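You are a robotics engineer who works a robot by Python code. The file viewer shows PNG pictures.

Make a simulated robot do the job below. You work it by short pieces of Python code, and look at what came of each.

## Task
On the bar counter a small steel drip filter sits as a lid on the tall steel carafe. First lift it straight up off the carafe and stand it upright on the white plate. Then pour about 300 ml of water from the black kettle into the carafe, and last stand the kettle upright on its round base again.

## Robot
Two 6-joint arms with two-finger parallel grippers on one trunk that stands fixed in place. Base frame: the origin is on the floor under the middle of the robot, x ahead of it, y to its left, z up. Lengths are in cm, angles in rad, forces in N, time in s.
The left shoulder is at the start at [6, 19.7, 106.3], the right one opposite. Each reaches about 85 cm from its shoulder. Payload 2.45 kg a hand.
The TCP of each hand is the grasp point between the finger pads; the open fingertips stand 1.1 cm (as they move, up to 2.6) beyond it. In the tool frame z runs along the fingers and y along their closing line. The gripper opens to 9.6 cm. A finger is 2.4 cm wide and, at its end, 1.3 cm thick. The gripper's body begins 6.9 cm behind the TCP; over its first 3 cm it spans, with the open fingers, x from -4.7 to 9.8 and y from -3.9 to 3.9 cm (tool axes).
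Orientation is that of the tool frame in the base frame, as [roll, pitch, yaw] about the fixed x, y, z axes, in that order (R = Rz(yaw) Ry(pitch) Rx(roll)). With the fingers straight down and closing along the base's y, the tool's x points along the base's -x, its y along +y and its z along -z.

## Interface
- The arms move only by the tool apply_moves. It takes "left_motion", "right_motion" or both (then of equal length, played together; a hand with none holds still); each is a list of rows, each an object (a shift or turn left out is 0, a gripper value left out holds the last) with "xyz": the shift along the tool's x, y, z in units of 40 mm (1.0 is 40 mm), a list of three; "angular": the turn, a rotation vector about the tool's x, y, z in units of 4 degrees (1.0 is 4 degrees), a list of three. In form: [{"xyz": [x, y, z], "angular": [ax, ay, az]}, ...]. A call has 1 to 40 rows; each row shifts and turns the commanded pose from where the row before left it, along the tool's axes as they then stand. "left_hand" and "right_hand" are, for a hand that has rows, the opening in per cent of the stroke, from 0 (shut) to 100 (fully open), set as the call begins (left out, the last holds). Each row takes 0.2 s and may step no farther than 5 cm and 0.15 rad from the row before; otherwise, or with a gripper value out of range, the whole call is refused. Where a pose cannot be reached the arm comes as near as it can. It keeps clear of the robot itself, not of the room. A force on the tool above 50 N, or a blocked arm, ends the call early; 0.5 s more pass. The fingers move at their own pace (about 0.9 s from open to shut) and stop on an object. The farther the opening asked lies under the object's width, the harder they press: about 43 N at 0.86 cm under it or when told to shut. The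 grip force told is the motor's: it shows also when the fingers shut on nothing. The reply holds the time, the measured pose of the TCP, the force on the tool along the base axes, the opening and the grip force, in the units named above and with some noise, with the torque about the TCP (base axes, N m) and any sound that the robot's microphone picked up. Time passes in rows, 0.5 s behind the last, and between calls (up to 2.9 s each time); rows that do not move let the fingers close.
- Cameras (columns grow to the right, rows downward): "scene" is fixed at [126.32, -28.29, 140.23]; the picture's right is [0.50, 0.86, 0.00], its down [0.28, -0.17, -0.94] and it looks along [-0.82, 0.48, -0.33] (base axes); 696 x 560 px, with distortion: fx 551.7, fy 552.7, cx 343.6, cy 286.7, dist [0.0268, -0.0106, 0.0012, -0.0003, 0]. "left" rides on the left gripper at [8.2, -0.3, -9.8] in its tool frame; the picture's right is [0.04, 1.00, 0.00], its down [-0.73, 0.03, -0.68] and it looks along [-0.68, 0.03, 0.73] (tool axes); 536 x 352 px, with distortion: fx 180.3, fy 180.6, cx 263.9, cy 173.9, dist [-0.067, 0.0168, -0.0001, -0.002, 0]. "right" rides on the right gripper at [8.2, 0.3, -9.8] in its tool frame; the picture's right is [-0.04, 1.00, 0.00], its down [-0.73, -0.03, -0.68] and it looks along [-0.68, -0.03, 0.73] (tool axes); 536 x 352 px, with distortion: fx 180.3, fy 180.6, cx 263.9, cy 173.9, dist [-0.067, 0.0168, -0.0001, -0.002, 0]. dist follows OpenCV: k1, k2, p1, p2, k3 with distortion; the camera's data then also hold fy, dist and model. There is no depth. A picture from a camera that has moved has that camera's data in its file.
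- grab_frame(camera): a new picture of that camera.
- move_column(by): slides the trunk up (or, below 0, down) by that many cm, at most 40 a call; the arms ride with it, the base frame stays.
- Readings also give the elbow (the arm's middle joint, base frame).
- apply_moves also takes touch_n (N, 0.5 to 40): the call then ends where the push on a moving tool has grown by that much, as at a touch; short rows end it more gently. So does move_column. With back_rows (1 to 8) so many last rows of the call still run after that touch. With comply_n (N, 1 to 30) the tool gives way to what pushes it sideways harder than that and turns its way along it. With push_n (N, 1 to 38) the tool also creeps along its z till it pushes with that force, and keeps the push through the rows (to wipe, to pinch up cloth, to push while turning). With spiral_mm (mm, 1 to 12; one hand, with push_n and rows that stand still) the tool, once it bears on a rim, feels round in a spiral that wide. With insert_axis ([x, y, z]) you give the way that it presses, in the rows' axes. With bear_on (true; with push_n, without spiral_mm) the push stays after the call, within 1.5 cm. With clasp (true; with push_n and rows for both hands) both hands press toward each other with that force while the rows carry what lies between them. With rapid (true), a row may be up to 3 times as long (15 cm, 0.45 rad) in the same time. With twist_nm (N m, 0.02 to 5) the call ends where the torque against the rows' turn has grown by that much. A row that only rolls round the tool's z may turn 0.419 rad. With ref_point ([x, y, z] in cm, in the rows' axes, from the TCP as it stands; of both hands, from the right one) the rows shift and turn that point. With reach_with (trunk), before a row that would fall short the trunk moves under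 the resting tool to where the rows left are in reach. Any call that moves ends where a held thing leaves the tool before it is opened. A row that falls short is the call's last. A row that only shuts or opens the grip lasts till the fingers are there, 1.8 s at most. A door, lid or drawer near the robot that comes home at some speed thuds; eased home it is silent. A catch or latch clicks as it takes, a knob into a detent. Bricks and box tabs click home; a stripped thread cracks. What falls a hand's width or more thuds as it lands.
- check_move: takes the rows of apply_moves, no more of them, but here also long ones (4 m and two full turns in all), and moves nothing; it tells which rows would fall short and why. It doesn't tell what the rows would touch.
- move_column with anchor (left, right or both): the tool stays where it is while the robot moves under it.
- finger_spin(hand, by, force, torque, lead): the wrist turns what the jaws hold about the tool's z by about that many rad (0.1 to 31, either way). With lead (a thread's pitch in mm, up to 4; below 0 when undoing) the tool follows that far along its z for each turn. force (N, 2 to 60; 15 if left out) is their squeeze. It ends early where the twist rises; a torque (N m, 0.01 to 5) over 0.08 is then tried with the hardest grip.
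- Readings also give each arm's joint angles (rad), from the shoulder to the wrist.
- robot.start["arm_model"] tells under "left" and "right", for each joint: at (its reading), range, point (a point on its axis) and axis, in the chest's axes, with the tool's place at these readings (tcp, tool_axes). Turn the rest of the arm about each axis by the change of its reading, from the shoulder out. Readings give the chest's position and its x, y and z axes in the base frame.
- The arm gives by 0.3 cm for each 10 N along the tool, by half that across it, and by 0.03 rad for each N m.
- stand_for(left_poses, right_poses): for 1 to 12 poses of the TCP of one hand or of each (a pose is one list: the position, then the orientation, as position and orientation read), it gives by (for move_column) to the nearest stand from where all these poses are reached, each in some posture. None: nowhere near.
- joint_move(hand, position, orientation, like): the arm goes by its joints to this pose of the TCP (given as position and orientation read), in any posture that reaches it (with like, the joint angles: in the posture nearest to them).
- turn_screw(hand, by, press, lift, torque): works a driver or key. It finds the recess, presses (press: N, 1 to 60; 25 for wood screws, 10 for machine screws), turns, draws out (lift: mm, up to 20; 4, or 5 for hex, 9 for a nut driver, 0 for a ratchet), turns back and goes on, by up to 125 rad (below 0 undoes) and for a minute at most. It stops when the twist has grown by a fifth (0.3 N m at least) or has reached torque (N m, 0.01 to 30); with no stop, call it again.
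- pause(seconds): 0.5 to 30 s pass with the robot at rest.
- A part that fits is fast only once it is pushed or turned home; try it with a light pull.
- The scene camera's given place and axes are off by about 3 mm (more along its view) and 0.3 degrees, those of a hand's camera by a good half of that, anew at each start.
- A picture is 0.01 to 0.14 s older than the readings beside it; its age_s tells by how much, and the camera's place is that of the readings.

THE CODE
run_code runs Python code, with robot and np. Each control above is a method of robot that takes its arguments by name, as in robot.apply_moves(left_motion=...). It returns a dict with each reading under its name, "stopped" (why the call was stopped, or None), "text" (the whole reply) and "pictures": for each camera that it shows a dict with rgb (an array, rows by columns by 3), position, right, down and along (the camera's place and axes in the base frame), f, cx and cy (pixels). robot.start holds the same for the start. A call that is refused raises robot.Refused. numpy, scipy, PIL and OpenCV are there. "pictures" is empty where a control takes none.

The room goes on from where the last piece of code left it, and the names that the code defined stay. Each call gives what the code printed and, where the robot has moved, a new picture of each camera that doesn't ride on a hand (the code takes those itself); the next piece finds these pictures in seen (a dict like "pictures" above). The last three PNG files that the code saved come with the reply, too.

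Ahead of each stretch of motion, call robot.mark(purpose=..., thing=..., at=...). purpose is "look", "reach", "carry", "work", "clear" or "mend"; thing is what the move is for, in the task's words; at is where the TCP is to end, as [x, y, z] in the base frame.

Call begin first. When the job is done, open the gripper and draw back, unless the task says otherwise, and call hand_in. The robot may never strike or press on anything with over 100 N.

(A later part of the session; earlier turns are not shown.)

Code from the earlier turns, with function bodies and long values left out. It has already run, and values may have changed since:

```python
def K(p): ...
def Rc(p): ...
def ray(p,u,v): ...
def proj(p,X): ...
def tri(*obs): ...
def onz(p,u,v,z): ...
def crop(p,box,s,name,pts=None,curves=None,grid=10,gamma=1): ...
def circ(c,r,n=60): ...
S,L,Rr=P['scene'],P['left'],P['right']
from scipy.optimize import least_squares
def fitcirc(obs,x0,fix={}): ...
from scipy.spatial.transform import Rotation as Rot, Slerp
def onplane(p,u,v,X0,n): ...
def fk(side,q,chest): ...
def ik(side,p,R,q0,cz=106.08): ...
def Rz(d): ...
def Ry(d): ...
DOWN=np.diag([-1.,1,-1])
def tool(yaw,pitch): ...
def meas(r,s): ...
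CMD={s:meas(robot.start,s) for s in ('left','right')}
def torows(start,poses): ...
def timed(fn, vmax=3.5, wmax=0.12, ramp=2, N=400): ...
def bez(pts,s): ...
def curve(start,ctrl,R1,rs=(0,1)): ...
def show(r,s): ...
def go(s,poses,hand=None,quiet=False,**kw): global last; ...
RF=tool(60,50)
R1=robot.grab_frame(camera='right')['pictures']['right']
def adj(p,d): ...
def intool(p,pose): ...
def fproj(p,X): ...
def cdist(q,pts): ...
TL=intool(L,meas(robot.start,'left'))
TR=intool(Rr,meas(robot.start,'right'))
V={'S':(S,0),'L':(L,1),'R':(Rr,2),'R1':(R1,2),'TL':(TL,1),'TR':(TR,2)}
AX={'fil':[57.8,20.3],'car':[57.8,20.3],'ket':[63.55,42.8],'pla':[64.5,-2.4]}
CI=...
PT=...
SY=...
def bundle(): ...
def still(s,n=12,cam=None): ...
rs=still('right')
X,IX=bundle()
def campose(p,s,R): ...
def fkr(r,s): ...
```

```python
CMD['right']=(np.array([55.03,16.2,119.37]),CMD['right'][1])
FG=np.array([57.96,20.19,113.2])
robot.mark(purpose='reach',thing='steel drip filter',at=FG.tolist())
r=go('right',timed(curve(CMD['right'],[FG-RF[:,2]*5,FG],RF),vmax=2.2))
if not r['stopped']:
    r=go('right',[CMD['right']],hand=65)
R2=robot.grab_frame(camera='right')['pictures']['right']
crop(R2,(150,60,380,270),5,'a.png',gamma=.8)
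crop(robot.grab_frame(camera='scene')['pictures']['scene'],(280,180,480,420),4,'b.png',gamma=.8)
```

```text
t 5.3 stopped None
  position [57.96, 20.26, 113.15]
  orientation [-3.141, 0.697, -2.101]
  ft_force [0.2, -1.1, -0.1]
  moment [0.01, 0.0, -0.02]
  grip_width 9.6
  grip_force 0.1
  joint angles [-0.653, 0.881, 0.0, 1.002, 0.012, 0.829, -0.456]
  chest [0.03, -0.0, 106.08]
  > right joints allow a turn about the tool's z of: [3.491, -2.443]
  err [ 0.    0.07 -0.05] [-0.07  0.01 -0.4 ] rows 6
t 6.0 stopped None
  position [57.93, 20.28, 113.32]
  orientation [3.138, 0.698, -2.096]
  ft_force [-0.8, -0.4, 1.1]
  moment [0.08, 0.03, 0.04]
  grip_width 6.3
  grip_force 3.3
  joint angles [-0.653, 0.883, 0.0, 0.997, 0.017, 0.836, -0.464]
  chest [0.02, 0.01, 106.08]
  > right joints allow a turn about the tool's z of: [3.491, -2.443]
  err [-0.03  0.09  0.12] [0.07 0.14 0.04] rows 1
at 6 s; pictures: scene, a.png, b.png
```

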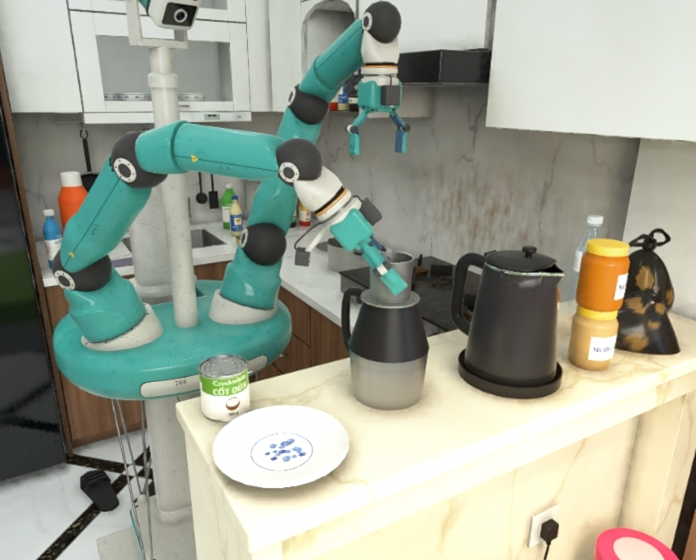

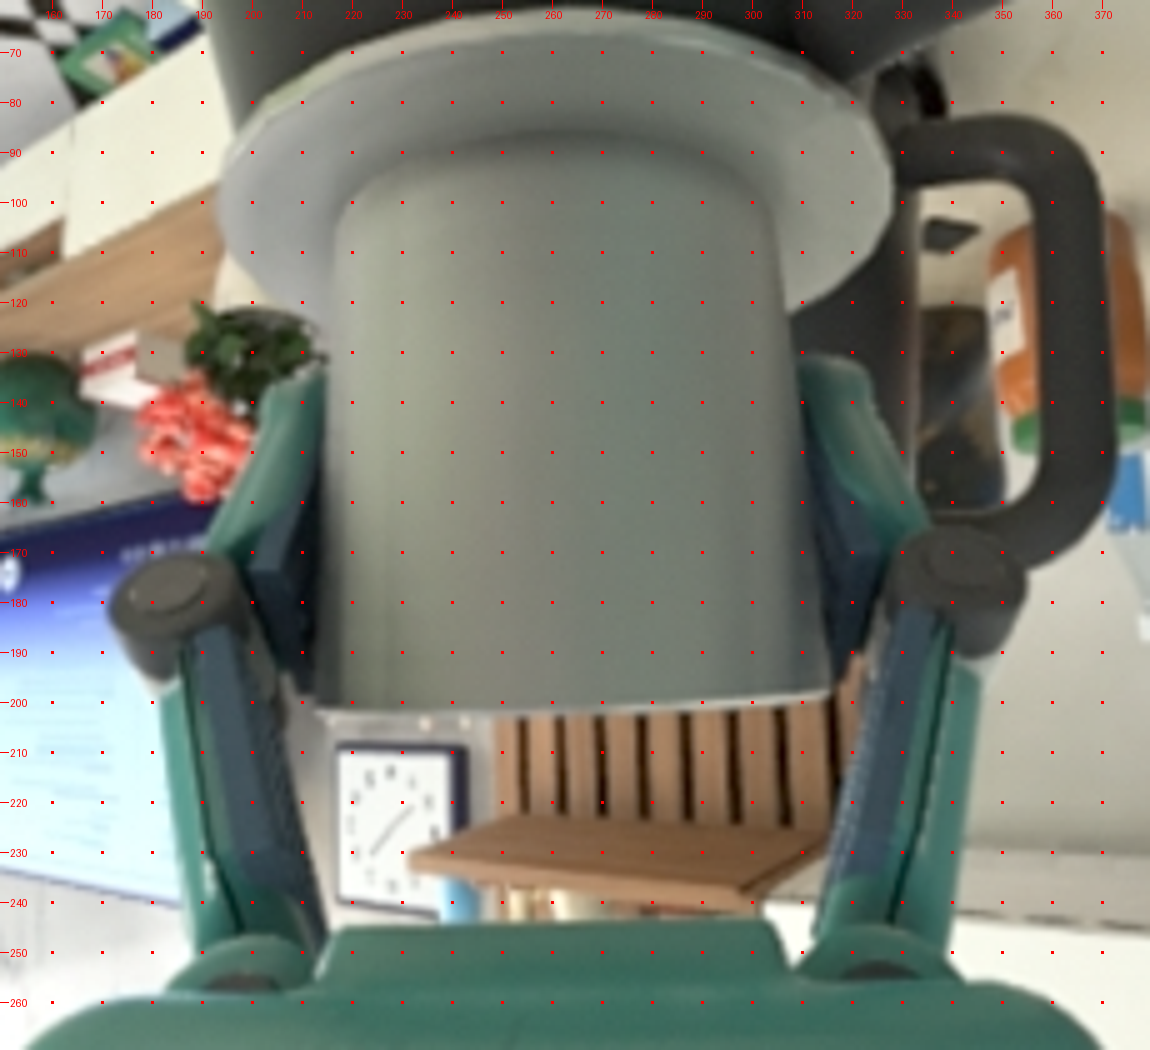

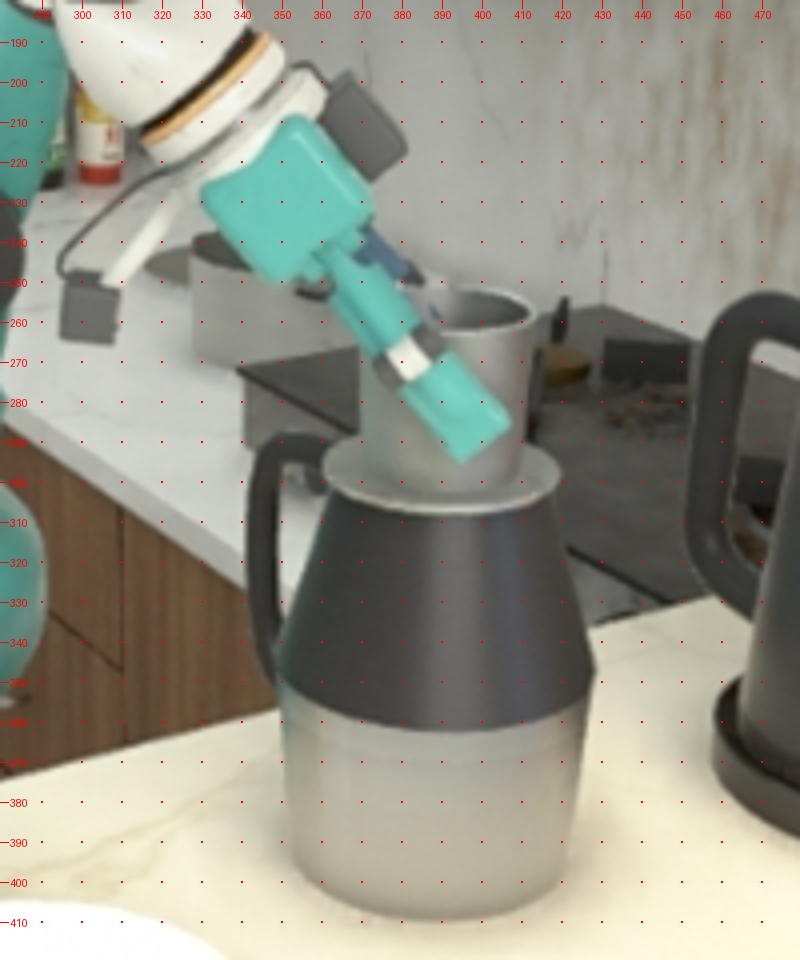

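```python
r=go('right',[CMD['right']],hand=60)
def gf(c):
    p=robot.grab_frame(camera=c)['pictures'][c];i={'scene':0,'left':1,'right':2}[c]
    return adj(p,X[6*i:6*i+6])
R2=gf('right');S2=gf('scene')
C2=[circ([58,20.22,116.01],3.47),circ([58,20.22,109.47],4.8),circ([57.98,20.18,101.15],6.58)]
crop(R2,(150,40,380,270),5,'a.png',gamma=.8,curves=C2)
crop(S2,(320,220,460,420),5,'b.png',gamma=.8,curves=C2)
```

```text
t 6.7 stopped None
  position [57.91, 20.24, 113.31]
  orientation [3.133, 0.699, -2.099]
  ft_force [0.1, -0.6, 0.8]
  moment [0.05, 0.07, 0.05]
  grip_width 6.3
  grip_force 21.7
  joint angles [-0.651, 0.883, 0.0, 0.997, 0.023, 0.838, -0.466]
  chest [0.01, -0.0, 106.08]
  > right joints allow a turn about the tool's z of: [3.491, -2.443]
  err [-0.05  0.05  0.11] [0.23 0.3  0.05] rows 1
at 7 s; pictures: scene, a.png, b.png
```

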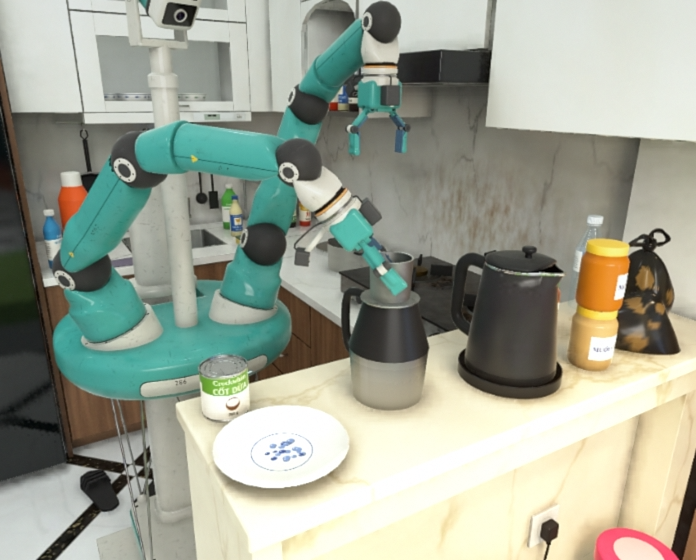

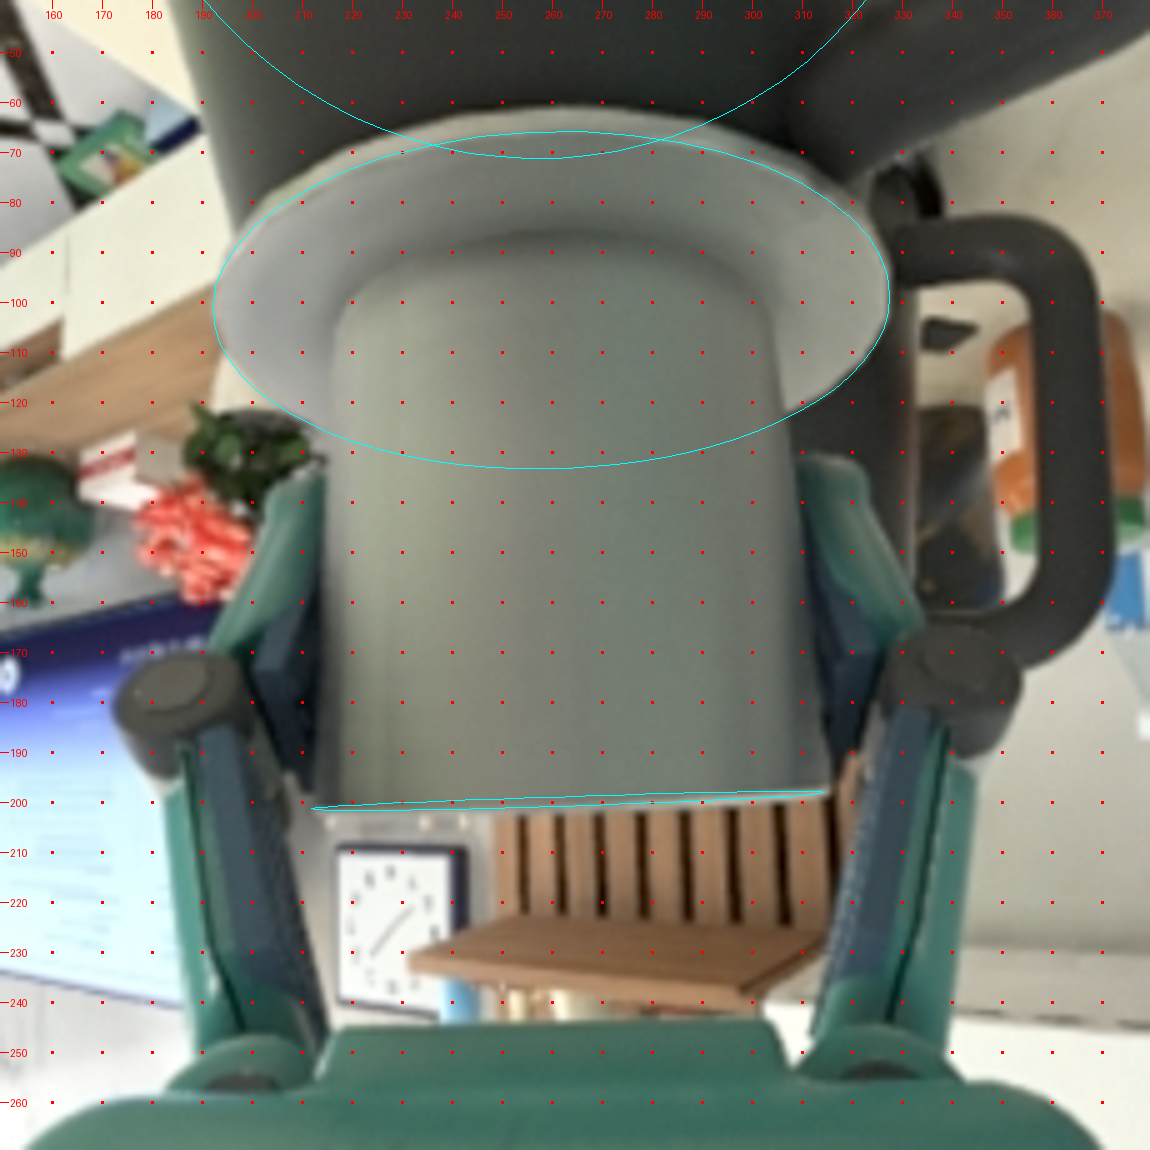

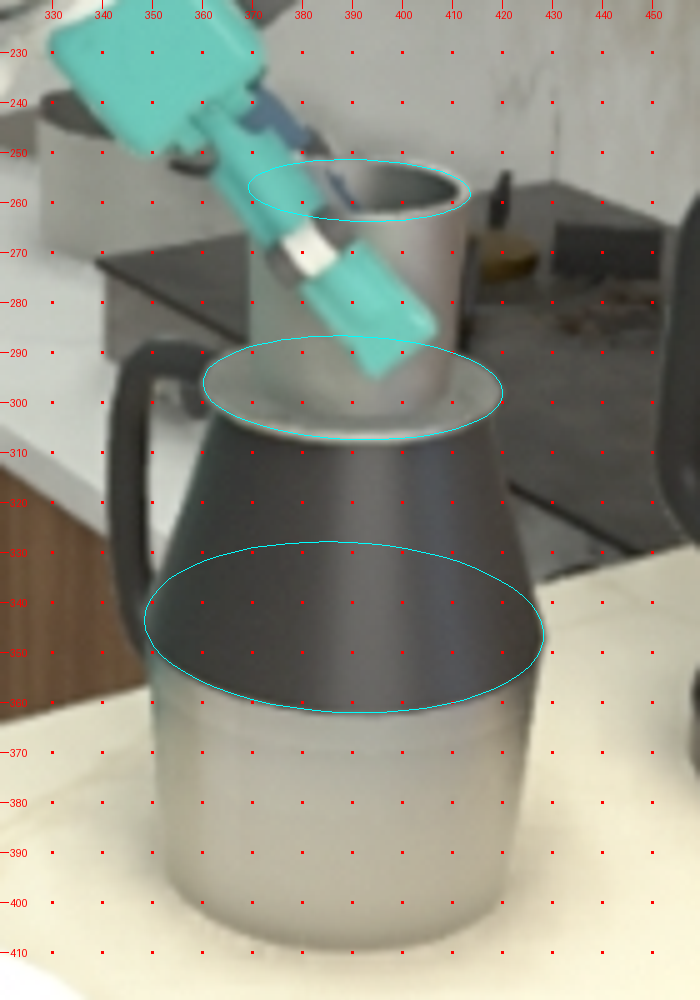

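```python
robot.mark(purpose='carry',thing='steel drip filter',at=(FG+[0,0,5]).tolist())
r=robot.move_column(by=5);last=r;show(r,'right');show(r,'left')
for s in CMD: CMD[s]=(CMD[s][0]+[0,0,5],CMD[s][1])
R3=gf('right');S3=gf('scene');L3=gf('left')
C2=[circ([58,20.22,121.1],3.47),circ([58,20.22,114.57],4.8),circ([57.98,20.18,101.15],6.58)]
crop(R3,(150,0,380,230),5,'a.png',gamma=.7,curves=C2)
crop(S3,(330,210,450,340),8,'b.png',gamma=.7,curves=C2)
```

```text
t 7.9 stopped None
  position [57.95, 20.32, 118.13]
  orientation [3.137, 0.698, -2.097]
  ft_force [-0.2, 0.5, -0.4]
  moment [0.01, 0.01, -0.02]
  grip_width 6.3
  grip_force 21.4
  joint angles [-0.651, 0.881, 0.0, 1.002, 0.019, 0.833, -0.464]
  chest [0.07, -0.07, 111.04]
t 7.9 stopped None
  position [33.35, 33.86, 135.01]
  orientation [-3.14, 0.001, -3.14]
  ft_force [-0.1, -0.4, 0.1]
  moment [-0.02, -0.02, 0.03]
  grip_width 9.59
  grip_force 0.0
  joint angles [-0.096, -0.033, 0.0, 1.201, -0.379, 1.979, -0.056]
  chest [0.07, -0.07, 111.04]
at 8 s; pictures: scene, a.png, b.png
```

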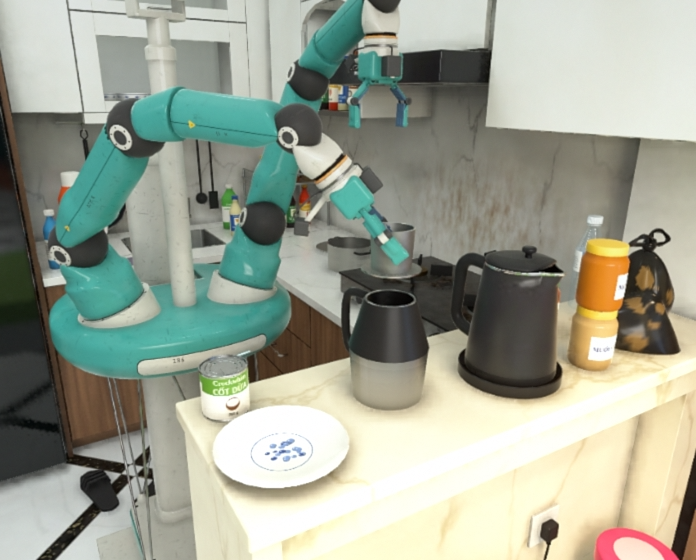

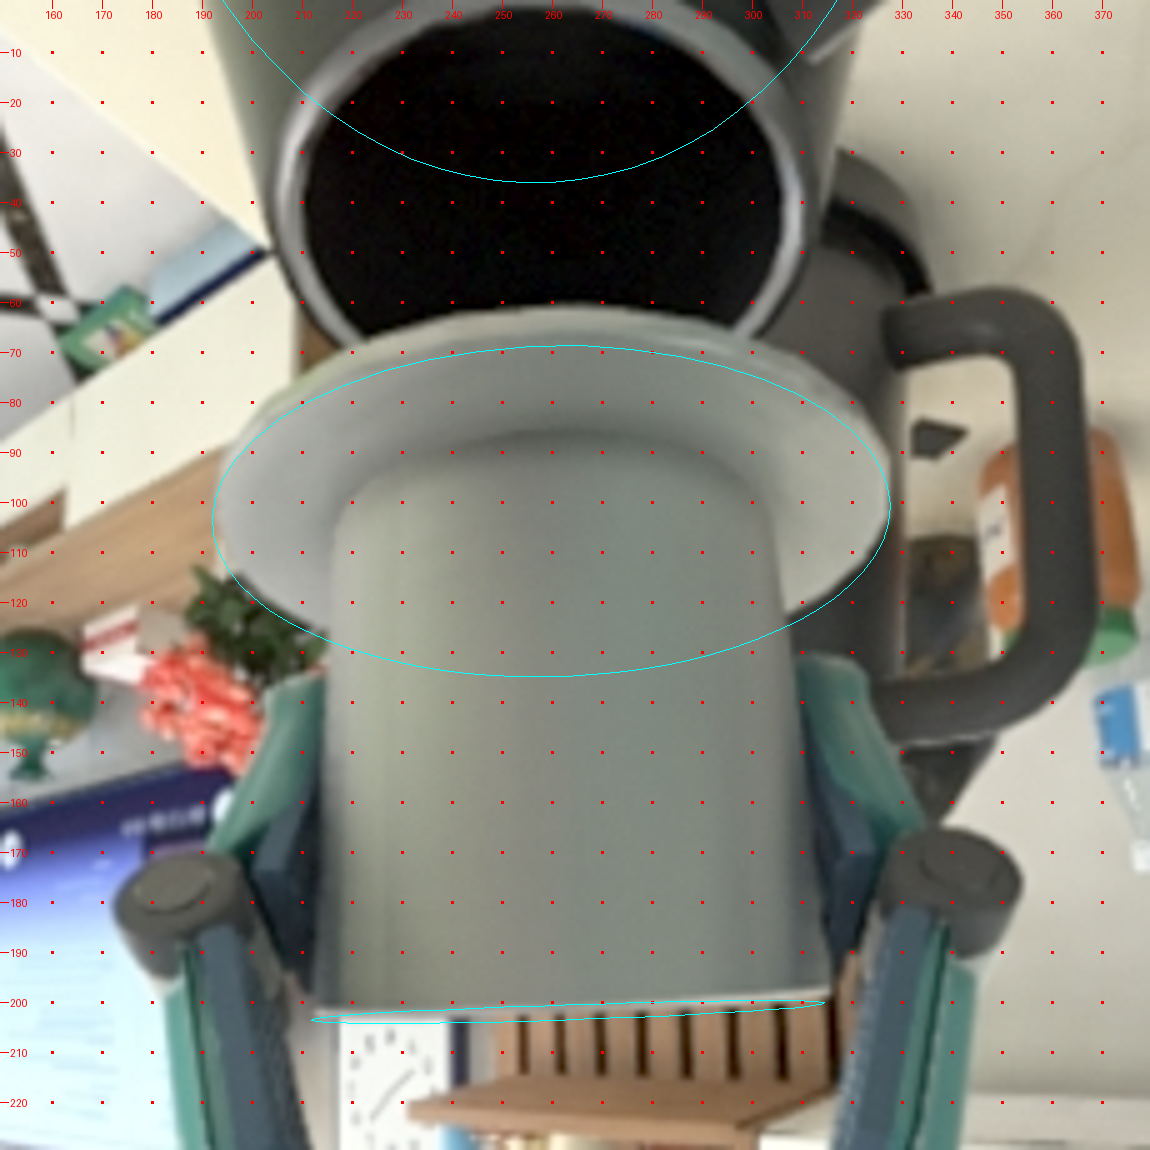

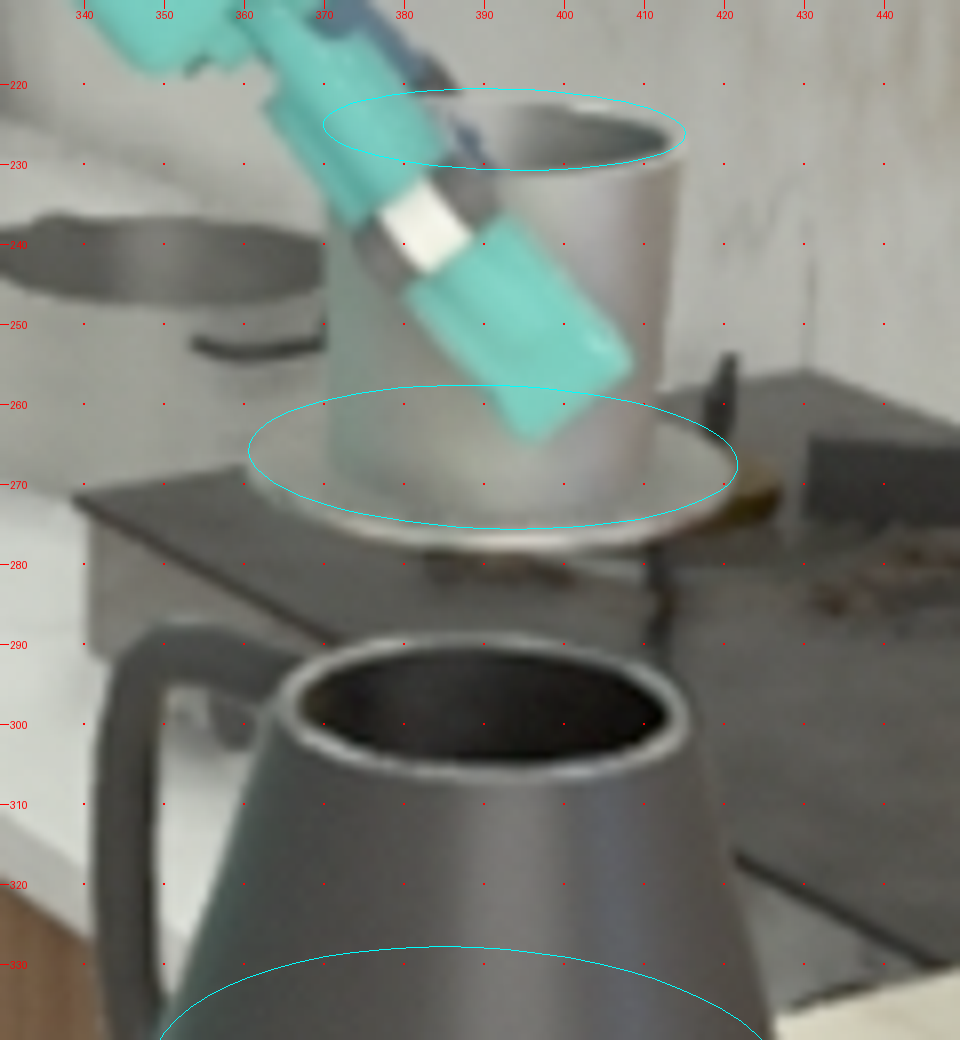

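```python
mo=fitcirc([(S3,[(366.5,297.5),(413.3,299),(389,290.3),(391,305)]),(R3,[(210,40),(306,42),(257,0.7),(222,15.5),(294,15.5),(220,65),(297,63)])],[58,20.2,109,3.8]);print('mouth inner',mo)
PLT=np.array([64.8,-2.42,96.8])
robot.mark(purpose='carry',thing='steel drip filter',at=PLT.tolist())
poses=timed(curve(CMD['right'],[(61,9,119.5),(64.8,-2.42,115),PLT+[0,0,1.6]],RF),vmax=3.2,ramp=3)
print([ (round(np.linalg.norm(p[:2]-[58,20.2]),1),round(p[2]-4.7,1)) for p,_ in poses])
print(robot.check_move(right_motion=torows(CMD['right'],poses))['text'])
r=go('right',poses)
if not r['stopped']:
    p0=CMD['right'][0]
    r=go('right',[(p0-[0,0,.25*i],RF) for i in range(1,10)],touch_n=2.5)
R4=gf('right');S4=gf('scene')
crop(R4,(120,0,420,230),4,'a.png',gamma=1)
crop(S4,(170,320,370,510),5,'b.png',gamma=1.3)
```

```text
mouth inner (array([ 57.94,  20.13, 109.24,   3.72]), np.float64(0.5778231126325255))
[(np.float64(0.7), np.float64(113.6)), (np.float64(2.2), np.float64(113.7)), (np.float64(4.5), np.float64(113.7)), (np.float64(7.4), np.float64(113.5)), (np.float64(10.4), np.float64(112.9)), (np.float64(13.2), np.float64(111.9)), (np.float64(15.8), np.float64(110.5)), (np.float64(18.2), np.float64(108.7)), (np.float64(20.1), np.float64(106.4)), (np.float64(21.6), np.float64(103.9)), (np.float64(22.7), np.float64(101.1)), (np.float64(23.3), np.float64(98.2)), (np.float64(23.5), np.float64(95.9)), (np.float64(23.6), np.float64(94.4)), (np.float64(23.6), np.float64(93.7))]
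every row is in reach
t 11.3 stopped None
  position [64.7, -2.2, 98.48]
  orientation [3.136, 0.698, -2.097]
  ft_force [0.3, 0.0, -1.1]
  moment [0.03, -0.04, -0.01]
  grip_width 6.3
  grip_force 21.7
  joint angles [-0.12, 0.887, 0.0, 1.405, 0.456, 0.529, -1.346]
  chest [0.07, -0.07, 111.04]
  > right joints allow a turn about the tool's z of: [4.363, -1.571]
  err [-0.1   0.22  0.08] [0.12 0.22 0.06] rows 15
t 13.6 stopped stopped in row 9 (right hand): the force on the tool changed by as much as was asked; the commanded pose now lies on the row's line, as far along as the tool got
  position [64.79, -2.31, 96.84]
  orientation [3.14, 0.698, -2.097]
  ft_force [0.8, 0.7, 0.2]
  moment [-0.05, 0.02, 0.0]
  grip_width 6.3
  grip_force 21.0
  joint angles [-0.108, 0.915, 0.0, 1.407, 0.483, 0.506, -1.388]
  chest [0.05, -0.08, 111.04]
  > right joints allow a turn about the tool's z of: [4.363, -1.571]
  > stopped in row 9 (right hand): the force on the tool changed by as much as was asked; the commanded pose now lies on the row's line, as far along as the tool got
  err [-0.01  0.11  0.69] [ 0.03  0.06 -0.09] rows 9
at 14 s; pictures: scene, a.png, b.png
```

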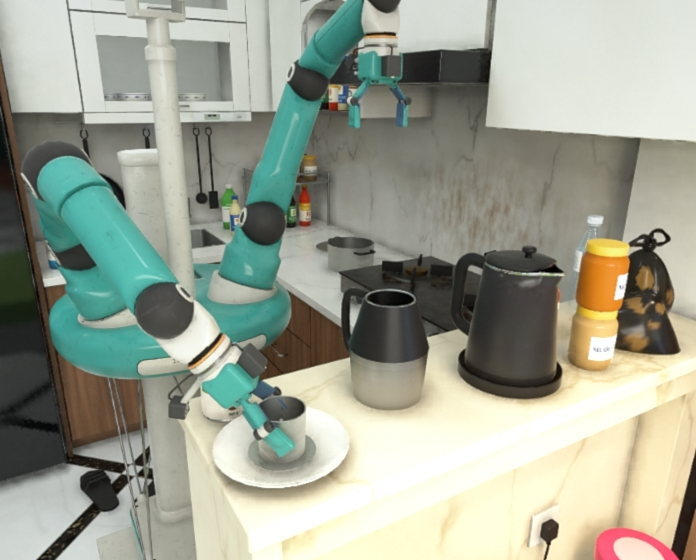

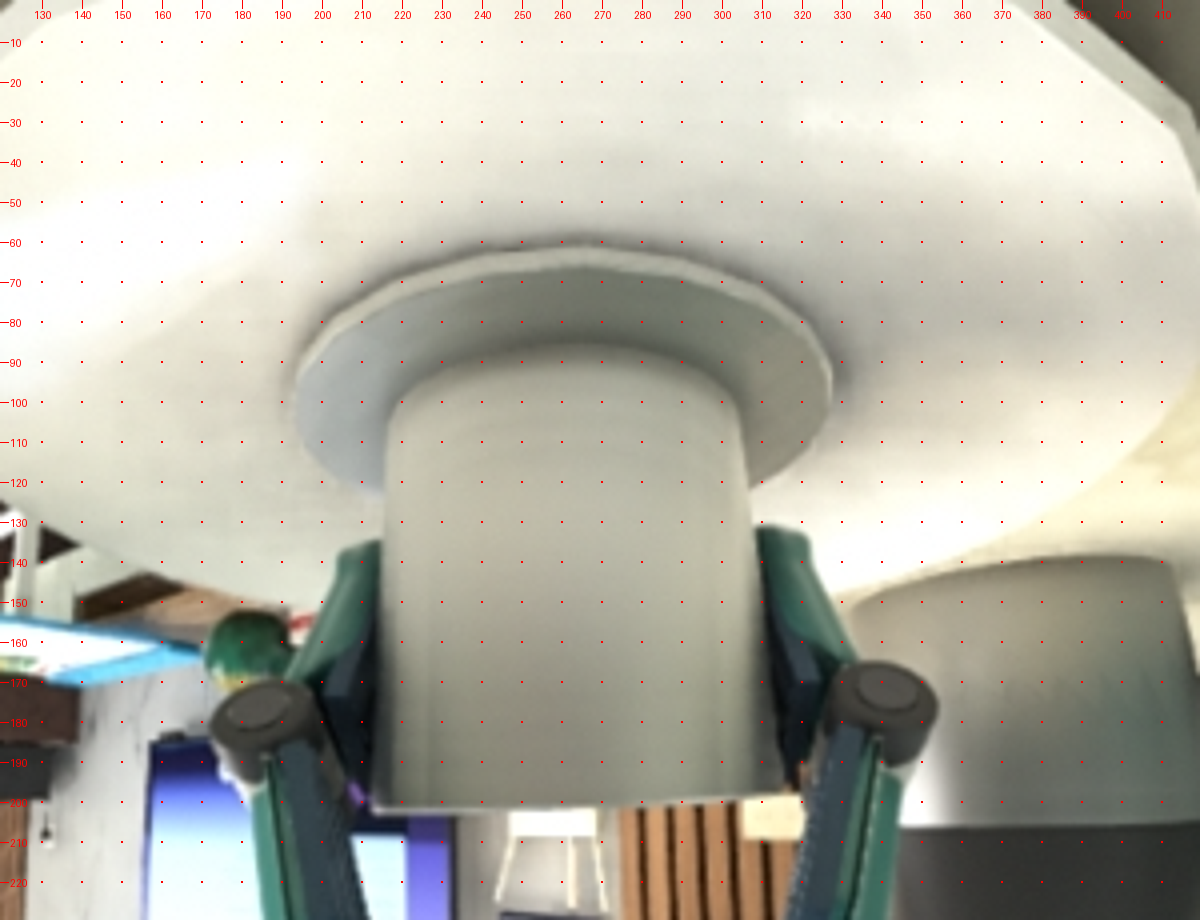

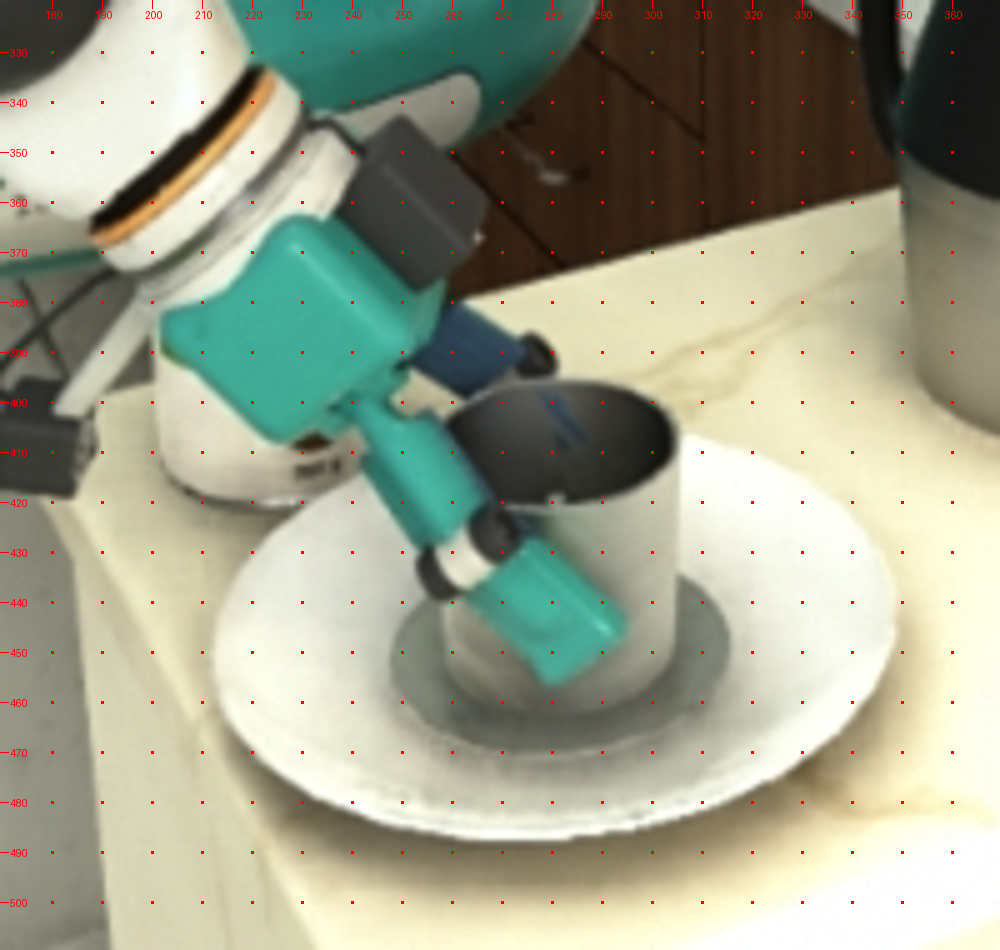

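```python
CMD['right']=(np.array([64.78,-2.32,96.84]),RF)
REST=np.array([41,-2,114.])
poses=timed(curve(CMD['right'],[CMD['right'][0]-RF[:,2]*8,CMD['right'][0]-RF[:,2]*15,(54,-8,113.5),REST],tool(50,50),(.35,1)),vmax=3.5)
print([ (RF.T@(p-CMD['right'][0])).round(1).tolist() for p,_ in poses[:6]])
ck=robot.check_move(right_motion=torows(CMD['right'],poses))['text'];print(ck)
robot.mark(purpose='clear',thing='steel drip filter',at=REST.tolist())
r=go('right',[CMD['right']],hand=100)
if 'every row' in ck and r['right_grip_width']>9: r=go('right',poses)
R5=gf('right');S5=gf('scene')
crop(R5,(150,60,400,250),5,'a.png',gamma=.8)
crop(S5,(170,320,370,510),5,'b.png',gamma=1.3)
```

```text
[[-0.0, 0.0, -1.1], [-0.0, 0.0, -3.4], [-0.1, 0.3, -6.8], [-0.3, 1.0, -10.1], [-0.7, 2.5, -13.2], [-1.2, 4.8, -15.6]]
every row is in reach
t 14.5 stopped None
  position [64.76, -2.29, 96.78]
  orientation [3.135, 0.698, -2.097]
  ft_force [-0.6, -0.2, -0.4]
  moment [0.03, 0.04, -0.03]
  grip_width 9.56
  grip_force 0.0
  joint angles [-0.108, 0.915, 0.0, 1.408, 0.485, 0.504, -1.388]
  chest [0.05, -0.08, 111.04]
  > right joints allow a turn about the tool's z of: [4.363, -1.571]
  err [-0.02  0.03 -0.06] [0.14 0.25 0.09] rows 1
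t 17.3 stopped None
  position [40.89, -2.1, 113.96]
  orientation [3.138, 0.704, -2.272]
  ft_force [-1.3, 0.7, 0.1]
  moment [-0.04, -0.02, -0.01]
  grip_width 9.56
  grip_force 0.1
  joint angles [-0.468, 0.063, 0.0, 2.262, -0.012, 0.335, -0.471]
  chest [-0.03, 0.0, 111.28]
  > right joints allow a turn about the tool's z of: [3.491, -2.443]
  err [-0.11 -0.1  -0.04] [ 0.36 -0.1  -0.04] rows 12
at 17 s; pictures: scene, a.png, b.png
```

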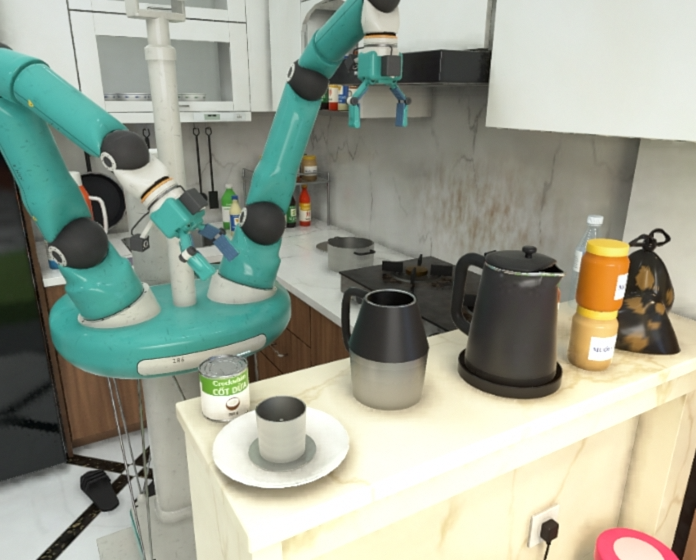

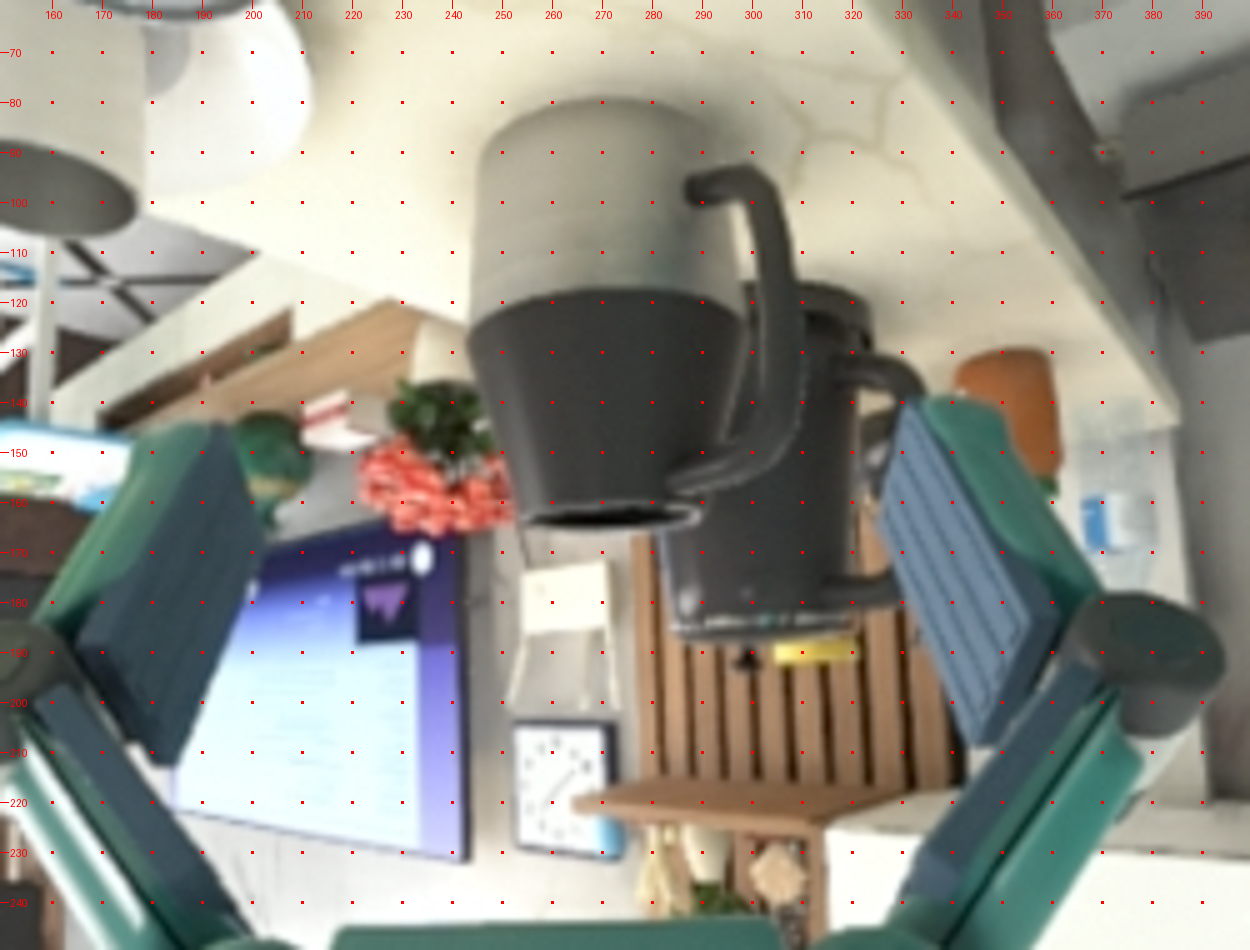

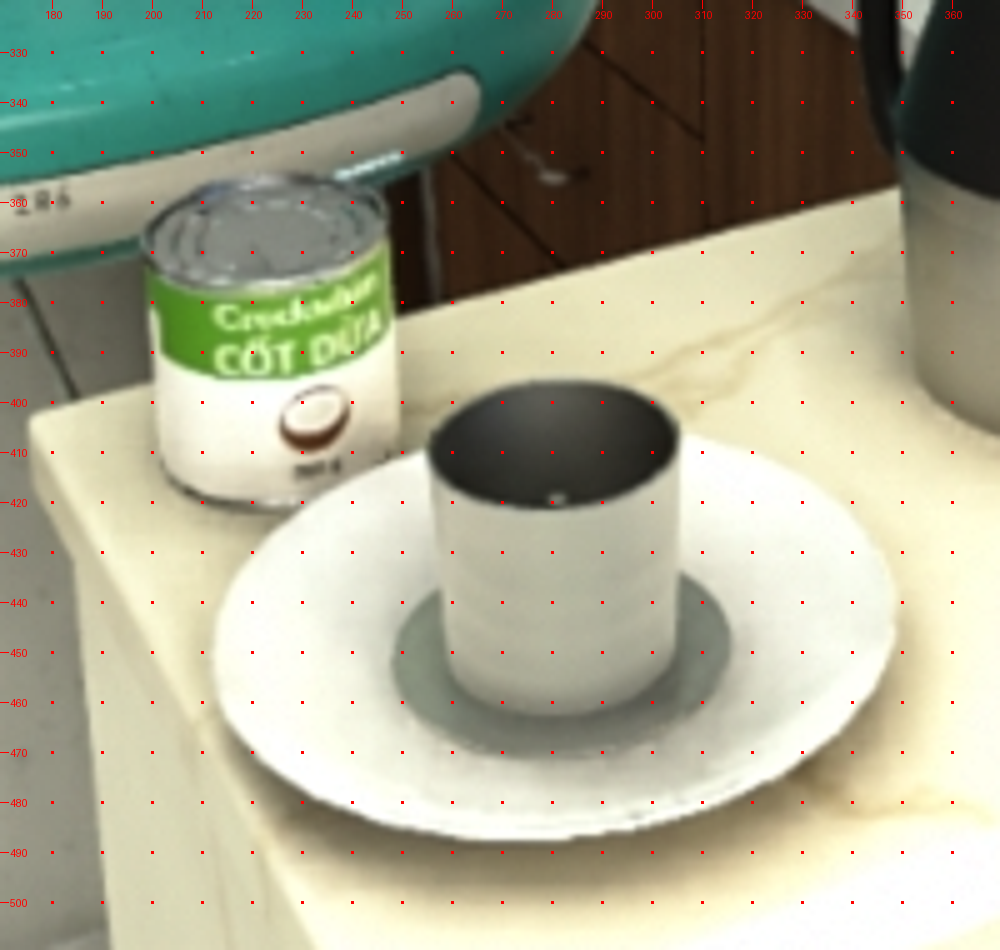

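```python
Sa=adj(S,X[:6]);La=adj(L,X[6:12]);Ra=adj(Rr,X[12:18]);R1a=adj(R1,X[12:18])
KC=np.array([63.72,42.72,0])
obs=[(Sa,[(460,275),(458,292),(456,308)]),(La,[(287.8,147),(290.2,160),(292.2,172)]),(R3,[(359.7,85),(360.7,100),(361.8,118)]),(R1a,[(345,95),(346,120)]),(R2,[(363.2,110),(364.5,130),(365.3,148)])]
def res(x):
    a=np.radians(x[0]);e=np.array([np.cos(a),np.sin(a),0]);zs=np.linspace(97,113,30)
    c=np.array([KC-e*(x[1]+x[2]*(z-107))+[0,0,z] for z in zs]);o=[]
    for p,pts in obs:o+=cdist(fproj(p,c),pts)
    return o
h=least_squares(res,[9.5,12.1,0]);print(h.x,h.fun)
a=np.radians(h.x[0]);e=np.array([np.cos(a),np.sin(a),0]);n=np.array([-e[1],e[0],0])
for p,u,v in [(R3,330,142),(R3,345,140.5),(R3,355,135.5),(R3,361,126),(R3,361.8,118),(R3,359,75),(R3,350,63),(Sa,564,274),(Sa,556.5,285)]:
    q=onplane(p,u,v,KC,n);print((u,v),round((q-KC)@e,2),q[2].round(2))
CAR=np.array([57.97,20.17,109.25])
g=np.array([-12.15,0,107.3]);lip=np.array([8.1,0,113.35])
for pit in (70,78,86):
  print('pitch',pit)
  for psi in (-70,-80,-90,-100):
    q=np.array([.1,.5,0,1,-.6,1.6,-1.4]);out=[]
    for th in (30,45,55,65,75,85,92):
        Rk=Rz(psi)@Ry(th);Lp=CAR+[0,0,2.3+max(0,60-th)*.12]-Rz(psi)@np.array([1.5+max(0,55-th)*.1,0,0])
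        q,er=ik('left',Lp+Rk@(g-lip),Rk@tool(0,pit),q,111.2);out.append(f'{th}:{q[3]:.2f}/{q[5]:.2f}'+('!' if er>.05 else ' '))
    print('  ',psi,' '.join(out))
```

```text
[ 9.51 12.3  -0.06] [-0.03  0.11  0.13  0.28 -0.02 -0.11 -0.19 -0.16 -0.12  0.24  0.46 -0.06
 -0.17 -0.02]
(330, 142) -6.69 111.66
(345, 140.5) -9.26 111.96
(355, 135.5) -10.9 111.49
(361, 126) -11.96 110.16
(361.8, 118) -12.22 108.89
(359, 75) -12.65 101.45
(350, 63) -11.53 98.61
(564, 274) 7.99 113.36
(556.5, 285) 7.0 111.25
pitch 70
   -70 30:1.00/1.64  45:0.91/1.81  55:0.81/1.94  65:0.78/2.01! 75:0.85/2.01! 85:0.87/2.01! 92:0.84/2.01!
   -80 30:0.67/1.74  45:0.71/1.79  55:0.72/1.86  65:0.67/1.94  75:0.62/2.01! 85:0.72/2.01! 92:0.74/2.01!
   -90 30:0.23/1.86! 45:0.33/1.85  55:0.59/1.79  65:0.67/1.81  75:0.70/1.87  85:0.72/1.93  92:0.74/1.98 
   -100 30:0.23/1.75! 45:0.23/1.77! 55:0.41/1.74  65:0.68/1.69  75:0.80/1.72  85:0.90/1.78  92:0.97/1.83 
pitch 78
   -70 30:1.04/1.65  45:0.95/1.83  55:0.86/1.96  65:0.87/2.01! 75:0.93/2.01! 85:0.93/2.01! 92:0.85/2.01!
   -80 30:0.79/1.68  45:0.82/1.77  55:0.82/1.85  65:0.78/1.93  75:0.73/2.01! 85:0.82/2.01! 92:0.82/2.01!
   -90 30:0.23/1.84! 45:0.64/1.72  55:0.77/1.74  65:0.82/1.79  75:0.84/1.86  85:0.85/1.94  92:0.87/1.99 
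   -100 30:0.23/1.72! 45:0.23/1.75  55:0.71/1.63  65:0.85/1.65  75:0.95/1.71  85:1.03/1.78  92:1.07/1.85 
pitch 86
   -70 30:1.09/1.67  45:1.00/1.85  55:0.92/1.98  65:0.97/2.01! 75:1.01/2.01! 85:0.98/2.01! 92:0.03/2.01!
   -80 30:0.89/1.65  45:0.91/1.76  55:0.91/1.85  65:0.88/1.94  75:0.86/2.01! 85:0.92/2.01! 92:0.89/2.01!
   -90 30:0.61/1.66  45:0.81/1.66  55:0.89/1.72  65:0.94/1.79  75:0.95/1.87  85:0.96/1.96  92:0.98/2.01!
   -100 30:0.23/1.70! 45:0.68/1.58  55:0.88/1.58  65:0.99/1.63  75:1.06/1.71  85:1.13/1.81  92:1.17/1.88
at 17 s; pictures: none, as the robot has not moved
```

```python
PIT=78;YAW=9.5
g=np.array([-12.28,0,107.3])
KG=KC+Rz(YAW)@g;RK=tool(YAW,PIT)
print(meas(last,'left')[0],fkr(last,'left')[0],CMD['left'][0],KG)
CMD['left']=((meas(last,'left')[0]+fkr(last,'left')[0]+np.array([33.3,33.75,fkr(last,'left')[0][2]-.1]))/3,DOWN)
pre=KG-RK[:,2]*7.5
poses=timed(curve(CMD['left'],[(42,37.5,133),pre-RK[:,2]*10,pre],RK,(0,.9)))
ck=robot.check_move(left_motion=torows(CMD['left'],poses+[(KG,RK)]))['text'];print(ck)
if 'every row' in ck:
    robot.mark(purpose='reach',thing='black kettle',at=KG.tolist())
    r=go('left',poses,hand=55)
L6=gf('left');S6=gf('scene')
HL=np.array([KC+Rz(YAW)@np.array([a,0,b]) for a,b in [(-6.7,111.7),(-9.3,111.95),(-10.9,111.5),(-11.96,110.2),(-12.22,108.9),(-12.65,101.45),(-11.5,98.6)]])
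crop(L6,(160,20,370,260),5,'a.png',gamma=.6,curves=[HL+n*1.1,HL-n*1.1,circ([63.72,42.72,113.37],5.98),circ([63.72,42.72,94.7],8.83)])
```

```text
[ 33.33  33.75 135.02] [ 33.15  33.67 135.29] [ 33.25  33.67 135.  ] [ 51.61  40.69 107.3 ]
every row is in reach
t 20.5 stopped None
  position [50.13, 40.39, 114.63]
  orientation [3.141, 0.208, -2.974]
  ft_force [0.4, 0.0, 0.4]
  moment [-0.03, -0.02, -0.02]
  grip_width 5.24
  grip_force 0.0
  joint angles [0.25, 0.26, 0.0, 1.468, -0.346, 1.129, -0.014]
  chest [0.0, 0.0, 111.28]
  > left joints allow a turn about the tool's z of: [2.967, -2.967]
  err [ 0.06 -0.05 -0.01] [0.02 0.09 0.11] rows 11
at 21 s; pictures: scene, a.png
```

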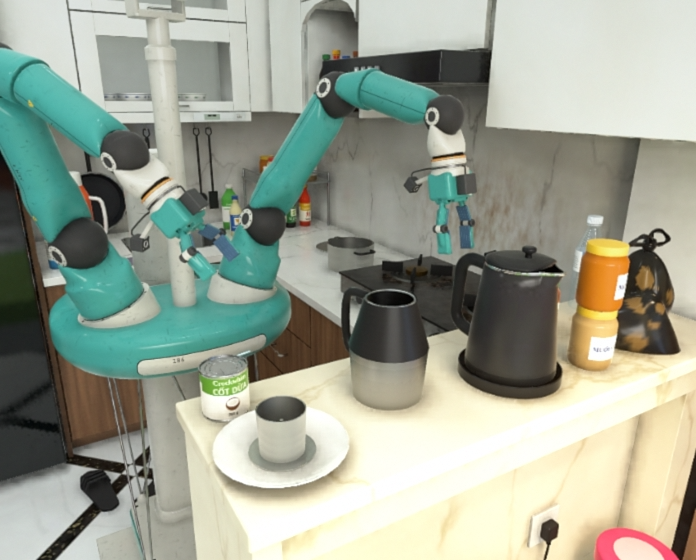

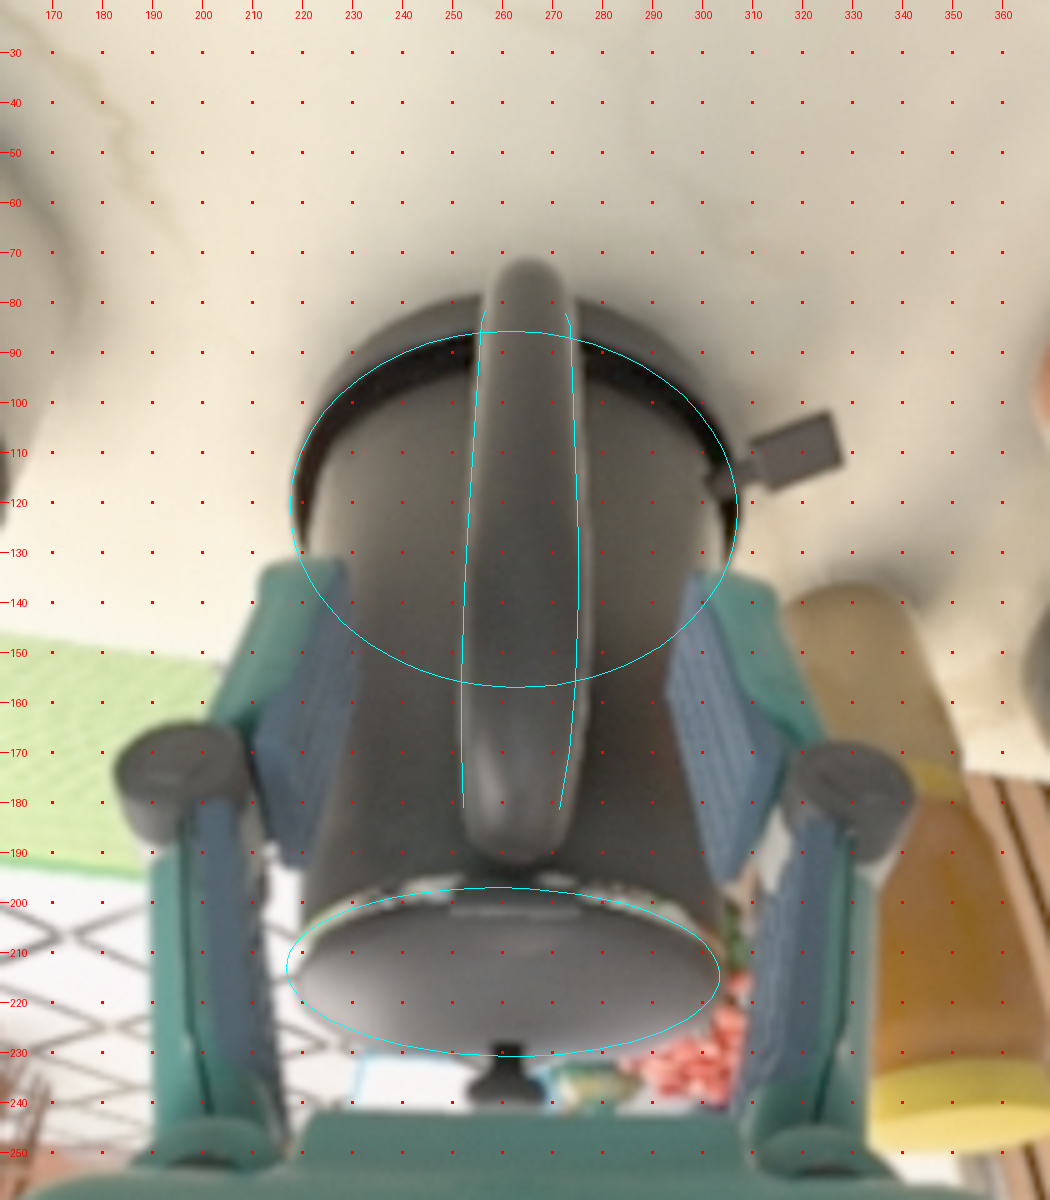

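```python
KG=KG+n*0.13
robot.mark(purpose='reach',thing='black kettle',at=KG.tolist())
r=go('left',timed(curve(CMD['left'],[KG],RK),vmax=2.2))
if not r['stopped']:
    r=go('left',[CMD['left']]*3,hand=0)
rG=r
L7=gf('left');S7=gf('scene');R7=gf('right')
crop(L7,(140,40,390,270),5,'a.png',gamma=.6)
crop(S7,(410,190,590,410),5,'b.png',gamma=.6)
```

```text
t 22.2 stopped None
  position [51.54, 40.82, 107.26]
  orientation [3.141, 0.208, -2.97]
  ft_force [0.6, 1.2, -0.3]
  moment [-0.02, 0.01, -0.02]
  grip_width 5.24
  grip_force 0.1
  joint angles [0.305, 0.356, 0.0, 1.564, -0.37, 0.93, 0.007]
  chest [0.0, 0.0, 111.29]
  > left joints allow a turn about the tool's z of: [2.967, -2.967]
  err [-0.05 -0.   -0.04] [0.02 0.09 0.34] rows 6
t 23.5 stopped None
  position [51.6, 40.76, 107.35]
  orientation [3.141, 0.206, -2.97]
  ft_force [-2.1, 0.1, -0.2]
  moment [0.01, 0.03, 0.02]
  grip_width 2.32
  grip_force 42.8
  joint angles [0.305, 0.356, 0.0, 1.564, -0.37, 0.934, 0.009]
  chest [-0.03, 0.0, 111.28]
  > left joints allow a turn about the tool's z of: [2.967, -2.967]
  err [ 0.01 -0.06  0.05] [-0.    0.2   0.34] rows 3
at 24 s; pictures: scene, a.png, b.png
```

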